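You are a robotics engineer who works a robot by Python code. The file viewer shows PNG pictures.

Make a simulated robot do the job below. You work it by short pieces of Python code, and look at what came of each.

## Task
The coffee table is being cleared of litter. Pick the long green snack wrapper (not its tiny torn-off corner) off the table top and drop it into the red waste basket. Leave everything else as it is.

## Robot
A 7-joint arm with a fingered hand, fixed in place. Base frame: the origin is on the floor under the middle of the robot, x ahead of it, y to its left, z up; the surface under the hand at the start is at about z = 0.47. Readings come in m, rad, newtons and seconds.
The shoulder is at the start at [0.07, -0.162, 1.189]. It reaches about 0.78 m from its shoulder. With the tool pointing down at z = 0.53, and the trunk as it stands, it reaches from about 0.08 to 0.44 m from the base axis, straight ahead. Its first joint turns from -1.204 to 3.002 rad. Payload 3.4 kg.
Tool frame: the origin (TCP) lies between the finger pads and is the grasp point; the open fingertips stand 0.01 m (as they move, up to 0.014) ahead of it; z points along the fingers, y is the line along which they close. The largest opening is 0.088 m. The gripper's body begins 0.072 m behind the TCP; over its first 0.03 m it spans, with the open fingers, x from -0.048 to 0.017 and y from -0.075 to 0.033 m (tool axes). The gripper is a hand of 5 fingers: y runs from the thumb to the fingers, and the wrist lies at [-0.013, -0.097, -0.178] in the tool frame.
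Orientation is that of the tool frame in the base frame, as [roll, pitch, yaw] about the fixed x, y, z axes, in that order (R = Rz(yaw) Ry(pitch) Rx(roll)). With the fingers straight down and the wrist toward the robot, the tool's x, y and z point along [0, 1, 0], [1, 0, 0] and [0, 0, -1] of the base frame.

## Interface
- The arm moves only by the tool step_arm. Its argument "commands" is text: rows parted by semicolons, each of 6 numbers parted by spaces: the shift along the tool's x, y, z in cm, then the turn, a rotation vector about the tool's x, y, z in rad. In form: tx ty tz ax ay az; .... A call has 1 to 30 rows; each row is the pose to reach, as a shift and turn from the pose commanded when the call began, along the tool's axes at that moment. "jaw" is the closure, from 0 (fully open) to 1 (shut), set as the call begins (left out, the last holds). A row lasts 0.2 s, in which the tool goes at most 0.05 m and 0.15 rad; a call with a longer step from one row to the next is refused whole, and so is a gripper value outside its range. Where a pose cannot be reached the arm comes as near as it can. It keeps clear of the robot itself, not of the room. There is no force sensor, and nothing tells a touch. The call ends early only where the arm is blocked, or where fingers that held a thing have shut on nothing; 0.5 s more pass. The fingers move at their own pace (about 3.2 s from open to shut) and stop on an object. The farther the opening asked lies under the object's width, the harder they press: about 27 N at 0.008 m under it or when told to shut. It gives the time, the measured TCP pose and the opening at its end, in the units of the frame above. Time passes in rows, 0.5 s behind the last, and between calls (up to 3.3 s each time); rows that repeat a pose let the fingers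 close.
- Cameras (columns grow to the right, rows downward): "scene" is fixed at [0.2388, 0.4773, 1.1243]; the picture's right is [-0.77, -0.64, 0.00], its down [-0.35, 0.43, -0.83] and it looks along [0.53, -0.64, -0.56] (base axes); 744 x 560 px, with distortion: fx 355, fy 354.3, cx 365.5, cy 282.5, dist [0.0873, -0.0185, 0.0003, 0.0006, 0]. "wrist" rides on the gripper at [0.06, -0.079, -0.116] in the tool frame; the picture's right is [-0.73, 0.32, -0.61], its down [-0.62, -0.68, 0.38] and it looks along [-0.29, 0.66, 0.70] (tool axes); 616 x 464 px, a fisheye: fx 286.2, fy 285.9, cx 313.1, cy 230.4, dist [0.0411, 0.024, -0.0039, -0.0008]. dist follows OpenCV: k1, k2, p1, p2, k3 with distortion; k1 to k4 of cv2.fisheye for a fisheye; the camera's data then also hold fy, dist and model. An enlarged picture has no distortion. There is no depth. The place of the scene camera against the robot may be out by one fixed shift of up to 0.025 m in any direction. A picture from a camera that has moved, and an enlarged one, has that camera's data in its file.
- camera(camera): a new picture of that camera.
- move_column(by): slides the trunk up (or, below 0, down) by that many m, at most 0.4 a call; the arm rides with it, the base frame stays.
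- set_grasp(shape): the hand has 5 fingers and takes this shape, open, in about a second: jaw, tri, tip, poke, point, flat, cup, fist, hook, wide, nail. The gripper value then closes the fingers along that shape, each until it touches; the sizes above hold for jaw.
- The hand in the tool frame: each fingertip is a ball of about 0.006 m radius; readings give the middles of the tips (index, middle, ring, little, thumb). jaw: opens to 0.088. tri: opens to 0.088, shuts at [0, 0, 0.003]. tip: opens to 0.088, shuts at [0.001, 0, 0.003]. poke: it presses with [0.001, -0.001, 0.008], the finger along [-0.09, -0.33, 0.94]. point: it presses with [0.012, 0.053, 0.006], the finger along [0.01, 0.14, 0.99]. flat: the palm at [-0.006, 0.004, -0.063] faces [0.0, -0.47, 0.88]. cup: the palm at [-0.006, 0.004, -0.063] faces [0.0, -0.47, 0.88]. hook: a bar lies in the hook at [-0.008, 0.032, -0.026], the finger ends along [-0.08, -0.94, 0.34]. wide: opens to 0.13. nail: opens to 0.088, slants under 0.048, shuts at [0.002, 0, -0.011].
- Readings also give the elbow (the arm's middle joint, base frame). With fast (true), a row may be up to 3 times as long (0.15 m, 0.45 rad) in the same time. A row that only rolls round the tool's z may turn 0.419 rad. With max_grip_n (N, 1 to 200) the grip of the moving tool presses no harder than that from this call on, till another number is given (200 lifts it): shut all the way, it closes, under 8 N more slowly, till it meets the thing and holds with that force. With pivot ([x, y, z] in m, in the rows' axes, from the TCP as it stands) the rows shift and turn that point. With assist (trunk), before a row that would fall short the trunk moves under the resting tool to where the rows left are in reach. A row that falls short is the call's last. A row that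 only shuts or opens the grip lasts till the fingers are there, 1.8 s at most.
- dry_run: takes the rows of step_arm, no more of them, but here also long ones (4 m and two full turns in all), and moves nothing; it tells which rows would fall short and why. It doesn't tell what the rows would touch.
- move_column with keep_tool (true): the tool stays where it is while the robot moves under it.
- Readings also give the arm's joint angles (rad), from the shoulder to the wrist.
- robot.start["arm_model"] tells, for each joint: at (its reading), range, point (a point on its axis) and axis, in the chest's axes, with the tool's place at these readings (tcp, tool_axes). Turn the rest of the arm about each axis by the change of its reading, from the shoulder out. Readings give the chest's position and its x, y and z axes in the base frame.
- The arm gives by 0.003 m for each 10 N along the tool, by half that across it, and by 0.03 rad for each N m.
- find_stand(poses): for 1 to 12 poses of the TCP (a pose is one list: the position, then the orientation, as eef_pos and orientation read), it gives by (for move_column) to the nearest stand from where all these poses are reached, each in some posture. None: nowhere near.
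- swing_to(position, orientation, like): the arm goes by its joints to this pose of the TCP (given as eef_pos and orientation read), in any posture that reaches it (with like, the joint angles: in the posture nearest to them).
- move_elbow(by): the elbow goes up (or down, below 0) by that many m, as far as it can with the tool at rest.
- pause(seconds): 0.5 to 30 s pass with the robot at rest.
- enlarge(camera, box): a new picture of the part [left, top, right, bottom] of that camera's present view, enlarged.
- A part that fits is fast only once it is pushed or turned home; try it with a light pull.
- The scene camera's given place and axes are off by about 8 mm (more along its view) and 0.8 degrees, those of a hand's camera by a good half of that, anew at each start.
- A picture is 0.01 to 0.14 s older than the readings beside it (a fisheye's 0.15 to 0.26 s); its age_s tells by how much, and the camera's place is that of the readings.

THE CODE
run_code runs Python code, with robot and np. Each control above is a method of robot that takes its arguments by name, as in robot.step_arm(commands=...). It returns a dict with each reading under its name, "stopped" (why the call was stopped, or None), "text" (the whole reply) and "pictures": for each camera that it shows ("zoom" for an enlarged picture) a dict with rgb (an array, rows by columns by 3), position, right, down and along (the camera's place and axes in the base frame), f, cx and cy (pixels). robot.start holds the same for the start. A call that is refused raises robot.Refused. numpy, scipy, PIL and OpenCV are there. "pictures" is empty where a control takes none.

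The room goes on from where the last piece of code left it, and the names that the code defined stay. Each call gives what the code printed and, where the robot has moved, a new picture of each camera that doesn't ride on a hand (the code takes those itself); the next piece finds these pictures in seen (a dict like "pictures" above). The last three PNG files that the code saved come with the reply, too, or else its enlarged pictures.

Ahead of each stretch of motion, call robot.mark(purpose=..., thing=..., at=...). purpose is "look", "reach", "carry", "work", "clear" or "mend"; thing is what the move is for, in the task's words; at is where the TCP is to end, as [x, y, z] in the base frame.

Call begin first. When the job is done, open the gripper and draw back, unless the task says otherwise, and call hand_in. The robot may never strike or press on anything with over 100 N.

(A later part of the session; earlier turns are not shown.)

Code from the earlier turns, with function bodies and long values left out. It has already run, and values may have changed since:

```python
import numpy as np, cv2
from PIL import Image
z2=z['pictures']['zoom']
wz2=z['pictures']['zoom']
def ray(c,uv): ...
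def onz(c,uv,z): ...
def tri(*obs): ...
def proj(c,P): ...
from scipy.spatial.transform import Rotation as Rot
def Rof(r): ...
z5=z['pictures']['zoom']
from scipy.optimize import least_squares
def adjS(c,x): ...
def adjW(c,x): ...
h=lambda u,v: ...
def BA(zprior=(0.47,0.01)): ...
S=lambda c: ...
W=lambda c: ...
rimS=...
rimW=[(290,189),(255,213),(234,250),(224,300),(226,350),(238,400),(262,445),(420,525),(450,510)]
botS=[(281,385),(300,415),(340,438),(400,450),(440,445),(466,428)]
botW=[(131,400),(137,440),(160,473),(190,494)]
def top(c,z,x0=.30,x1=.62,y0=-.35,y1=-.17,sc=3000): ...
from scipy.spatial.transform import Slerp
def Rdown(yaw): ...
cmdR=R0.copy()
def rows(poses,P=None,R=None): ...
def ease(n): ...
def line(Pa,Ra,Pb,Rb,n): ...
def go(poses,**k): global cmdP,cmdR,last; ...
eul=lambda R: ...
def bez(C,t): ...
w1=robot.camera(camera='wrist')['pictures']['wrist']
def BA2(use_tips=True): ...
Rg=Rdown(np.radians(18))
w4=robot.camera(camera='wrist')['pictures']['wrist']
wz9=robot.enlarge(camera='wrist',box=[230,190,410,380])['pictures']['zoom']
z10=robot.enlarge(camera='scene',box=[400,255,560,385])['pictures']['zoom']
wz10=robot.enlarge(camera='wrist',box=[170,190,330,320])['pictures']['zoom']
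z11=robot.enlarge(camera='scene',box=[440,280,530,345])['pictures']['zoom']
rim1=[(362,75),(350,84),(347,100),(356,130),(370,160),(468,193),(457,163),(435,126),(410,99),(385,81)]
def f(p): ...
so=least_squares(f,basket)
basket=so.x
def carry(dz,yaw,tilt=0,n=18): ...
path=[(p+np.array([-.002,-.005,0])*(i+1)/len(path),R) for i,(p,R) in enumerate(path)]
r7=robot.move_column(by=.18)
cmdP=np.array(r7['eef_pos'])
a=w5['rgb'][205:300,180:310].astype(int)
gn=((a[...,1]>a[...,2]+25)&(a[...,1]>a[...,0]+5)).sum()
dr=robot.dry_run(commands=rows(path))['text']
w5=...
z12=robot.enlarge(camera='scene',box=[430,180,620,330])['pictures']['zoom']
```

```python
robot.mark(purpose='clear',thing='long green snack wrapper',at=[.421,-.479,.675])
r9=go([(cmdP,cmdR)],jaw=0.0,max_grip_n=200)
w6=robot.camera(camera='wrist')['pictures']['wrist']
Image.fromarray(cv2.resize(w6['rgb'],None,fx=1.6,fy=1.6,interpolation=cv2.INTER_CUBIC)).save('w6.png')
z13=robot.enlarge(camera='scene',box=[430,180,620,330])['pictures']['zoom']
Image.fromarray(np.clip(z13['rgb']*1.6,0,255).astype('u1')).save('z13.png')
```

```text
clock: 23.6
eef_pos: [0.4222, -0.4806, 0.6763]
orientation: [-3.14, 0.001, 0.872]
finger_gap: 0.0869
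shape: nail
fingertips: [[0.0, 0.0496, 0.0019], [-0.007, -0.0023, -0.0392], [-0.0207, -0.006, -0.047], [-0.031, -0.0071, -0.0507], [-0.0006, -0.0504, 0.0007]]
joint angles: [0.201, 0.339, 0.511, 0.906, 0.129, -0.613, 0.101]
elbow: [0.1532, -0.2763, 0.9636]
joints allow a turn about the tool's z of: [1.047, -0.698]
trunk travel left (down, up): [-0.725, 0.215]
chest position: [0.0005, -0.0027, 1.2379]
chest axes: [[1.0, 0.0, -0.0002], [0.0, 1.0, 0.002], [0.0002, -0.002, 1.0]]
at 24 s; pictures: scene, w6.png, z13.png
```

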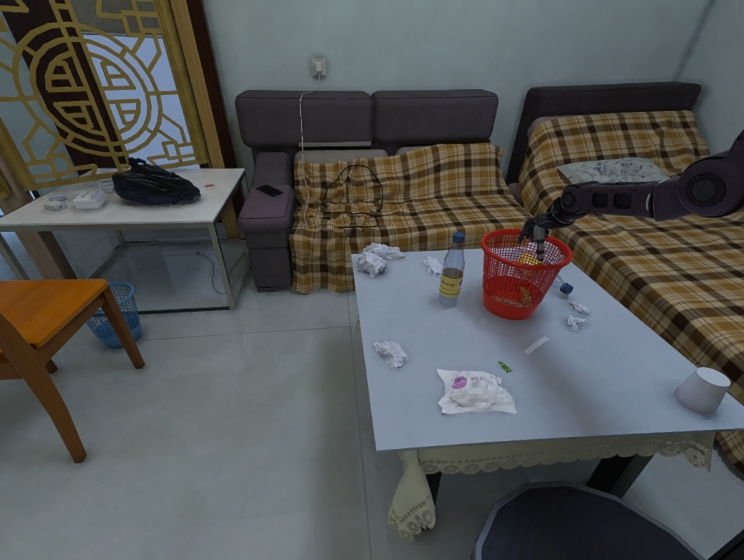

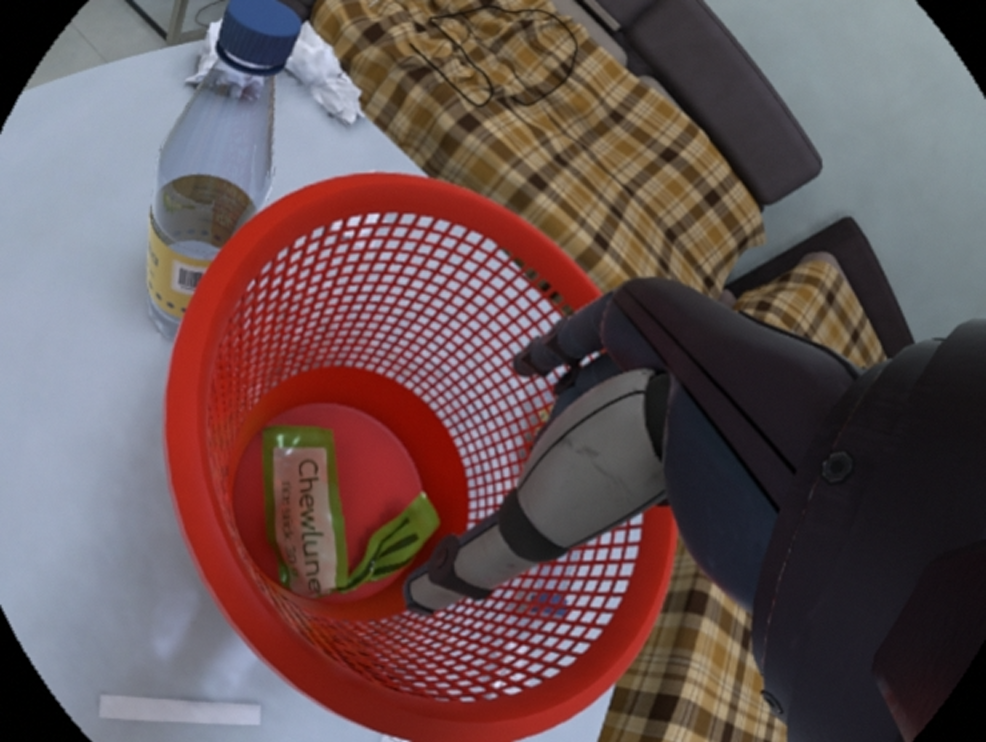

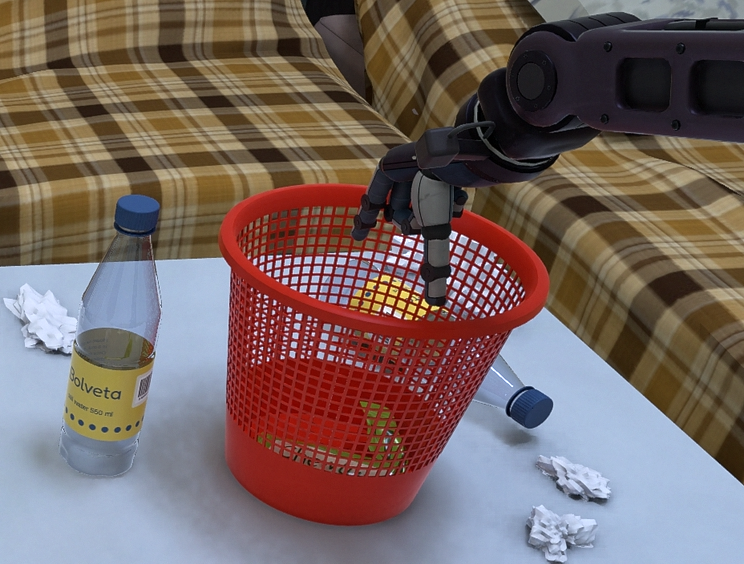

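```python
E=np.array([.36,-.43,.83])
robot.mark(purpose='clear',thing='red waste basket',at=list(map(float,E)))
path=[(bez([cmdP,cmdP+[0,0,.11],E],t),cmdR) for t in ease(7)]
dr=robot.dry_run(commands=rows(path))['text'];print(dr)
if dr.startswith('every'): r10=go(path)
w7=robot.camera(camera='wrist')['pictures']['wrist']
Image.fromarray(cv2.resize(w7['rgb'],None,fx=1.6,fy=1.6,interpolation=cv2.INTER_CUBIC)).save('w7.png')
z14=robot.enlarge(camera='scene',box=[340,200,744,500])['pictures']['zoom']
Image.fromarray(np.clip(np.hstack([z5['rgb'],z14['rgb']])*1.5,0,255).astype('u1')).save('cmp.png')
```

```text
every row is in reach
fingertips at the last pose, as now bent (base frame): [[0.398, -0.461, 0.83], [0.354, -0.433, 0.871], [0.342, -0.442, 0.879], [0.335, -0.449, 0.884], [0.322, -0.398, 0.831]]
clock: 25.8
eef_pos: [0.3596, -0.4303, 0.8324]
orientation: [3.14, 0.001, 0.87]
finger_gap: 0.0871
shape: nail
fingertips: [[0.0, 0.0496, 0.0019], [-0.007, -0.0023, -0.0392], [-0.0207, -0.006, -0.047], [-0.031, -0.0071, -0.0507], [-0.0006, -0.0504, 0.0007]]
joint angles: [-0.115, 0.234, 0.604, 1.918, 0.145, -1.307, 0.201]
elbow: [0.0588, -0.2526, 0.9401]
joints allow a turn about the tool's z of: [3.142, -2.269]
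trunk travel left (down, up): [-0.725, 0.215]
chest position: [0.0002, -0.0026, 1.2379]
chest axes: [[1.0, 0.0, 0.0001], [0.0, 1.0, 0.0019], [-0.0001, -0.0019, 1.0]]
at 26 s; pictures: scene, w7.png, cmp.png
```

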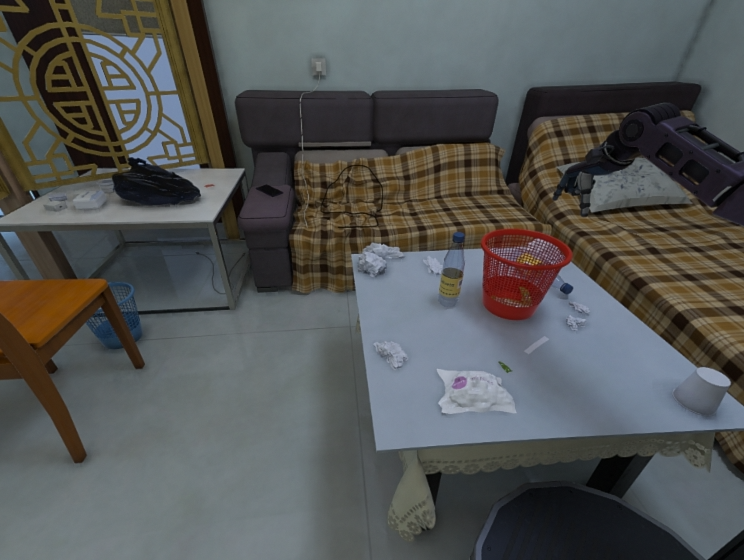

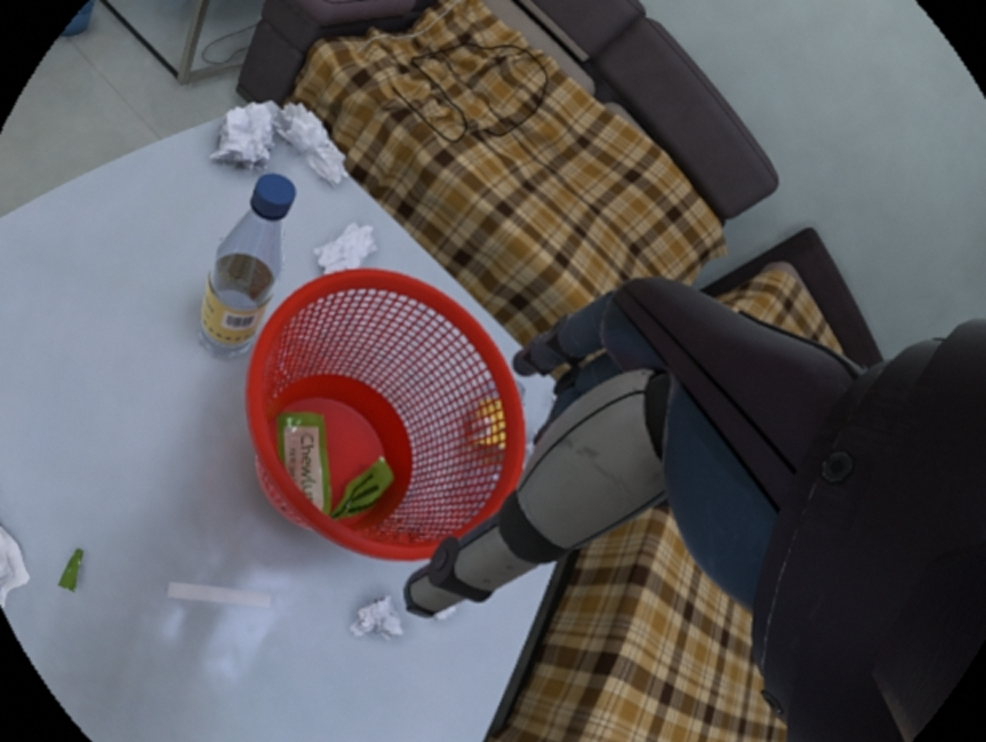

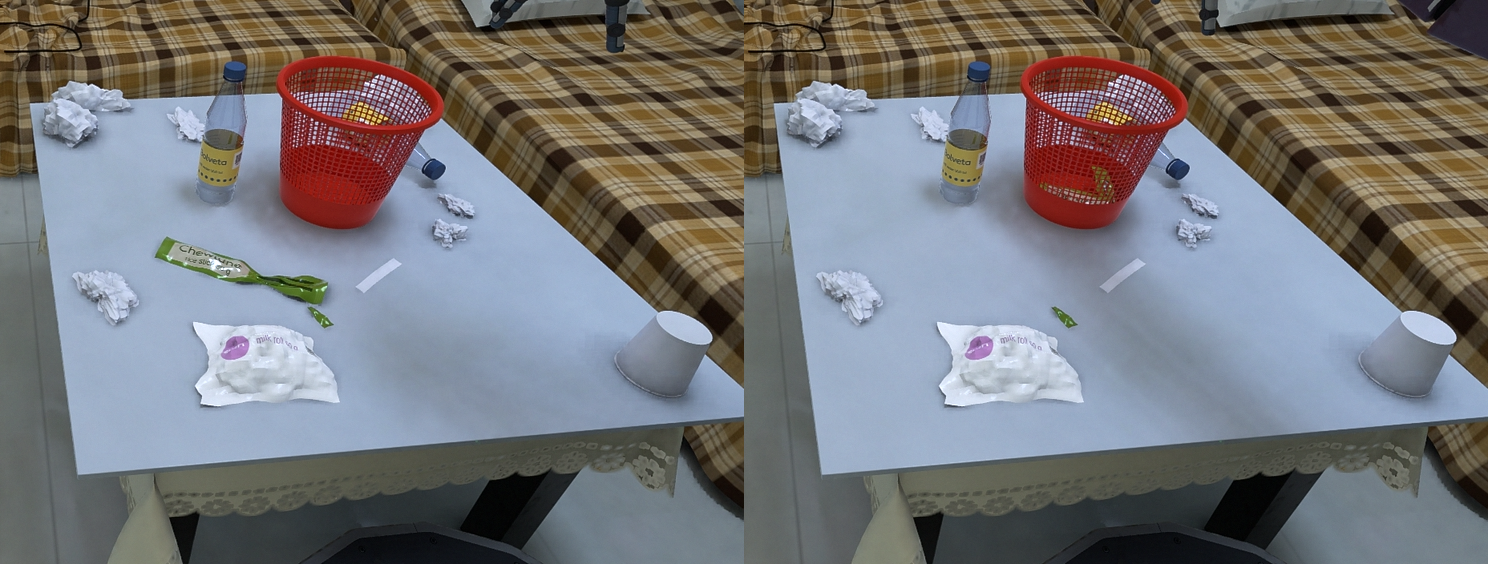

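Request:
hand_in()

```text
Handed in.
```

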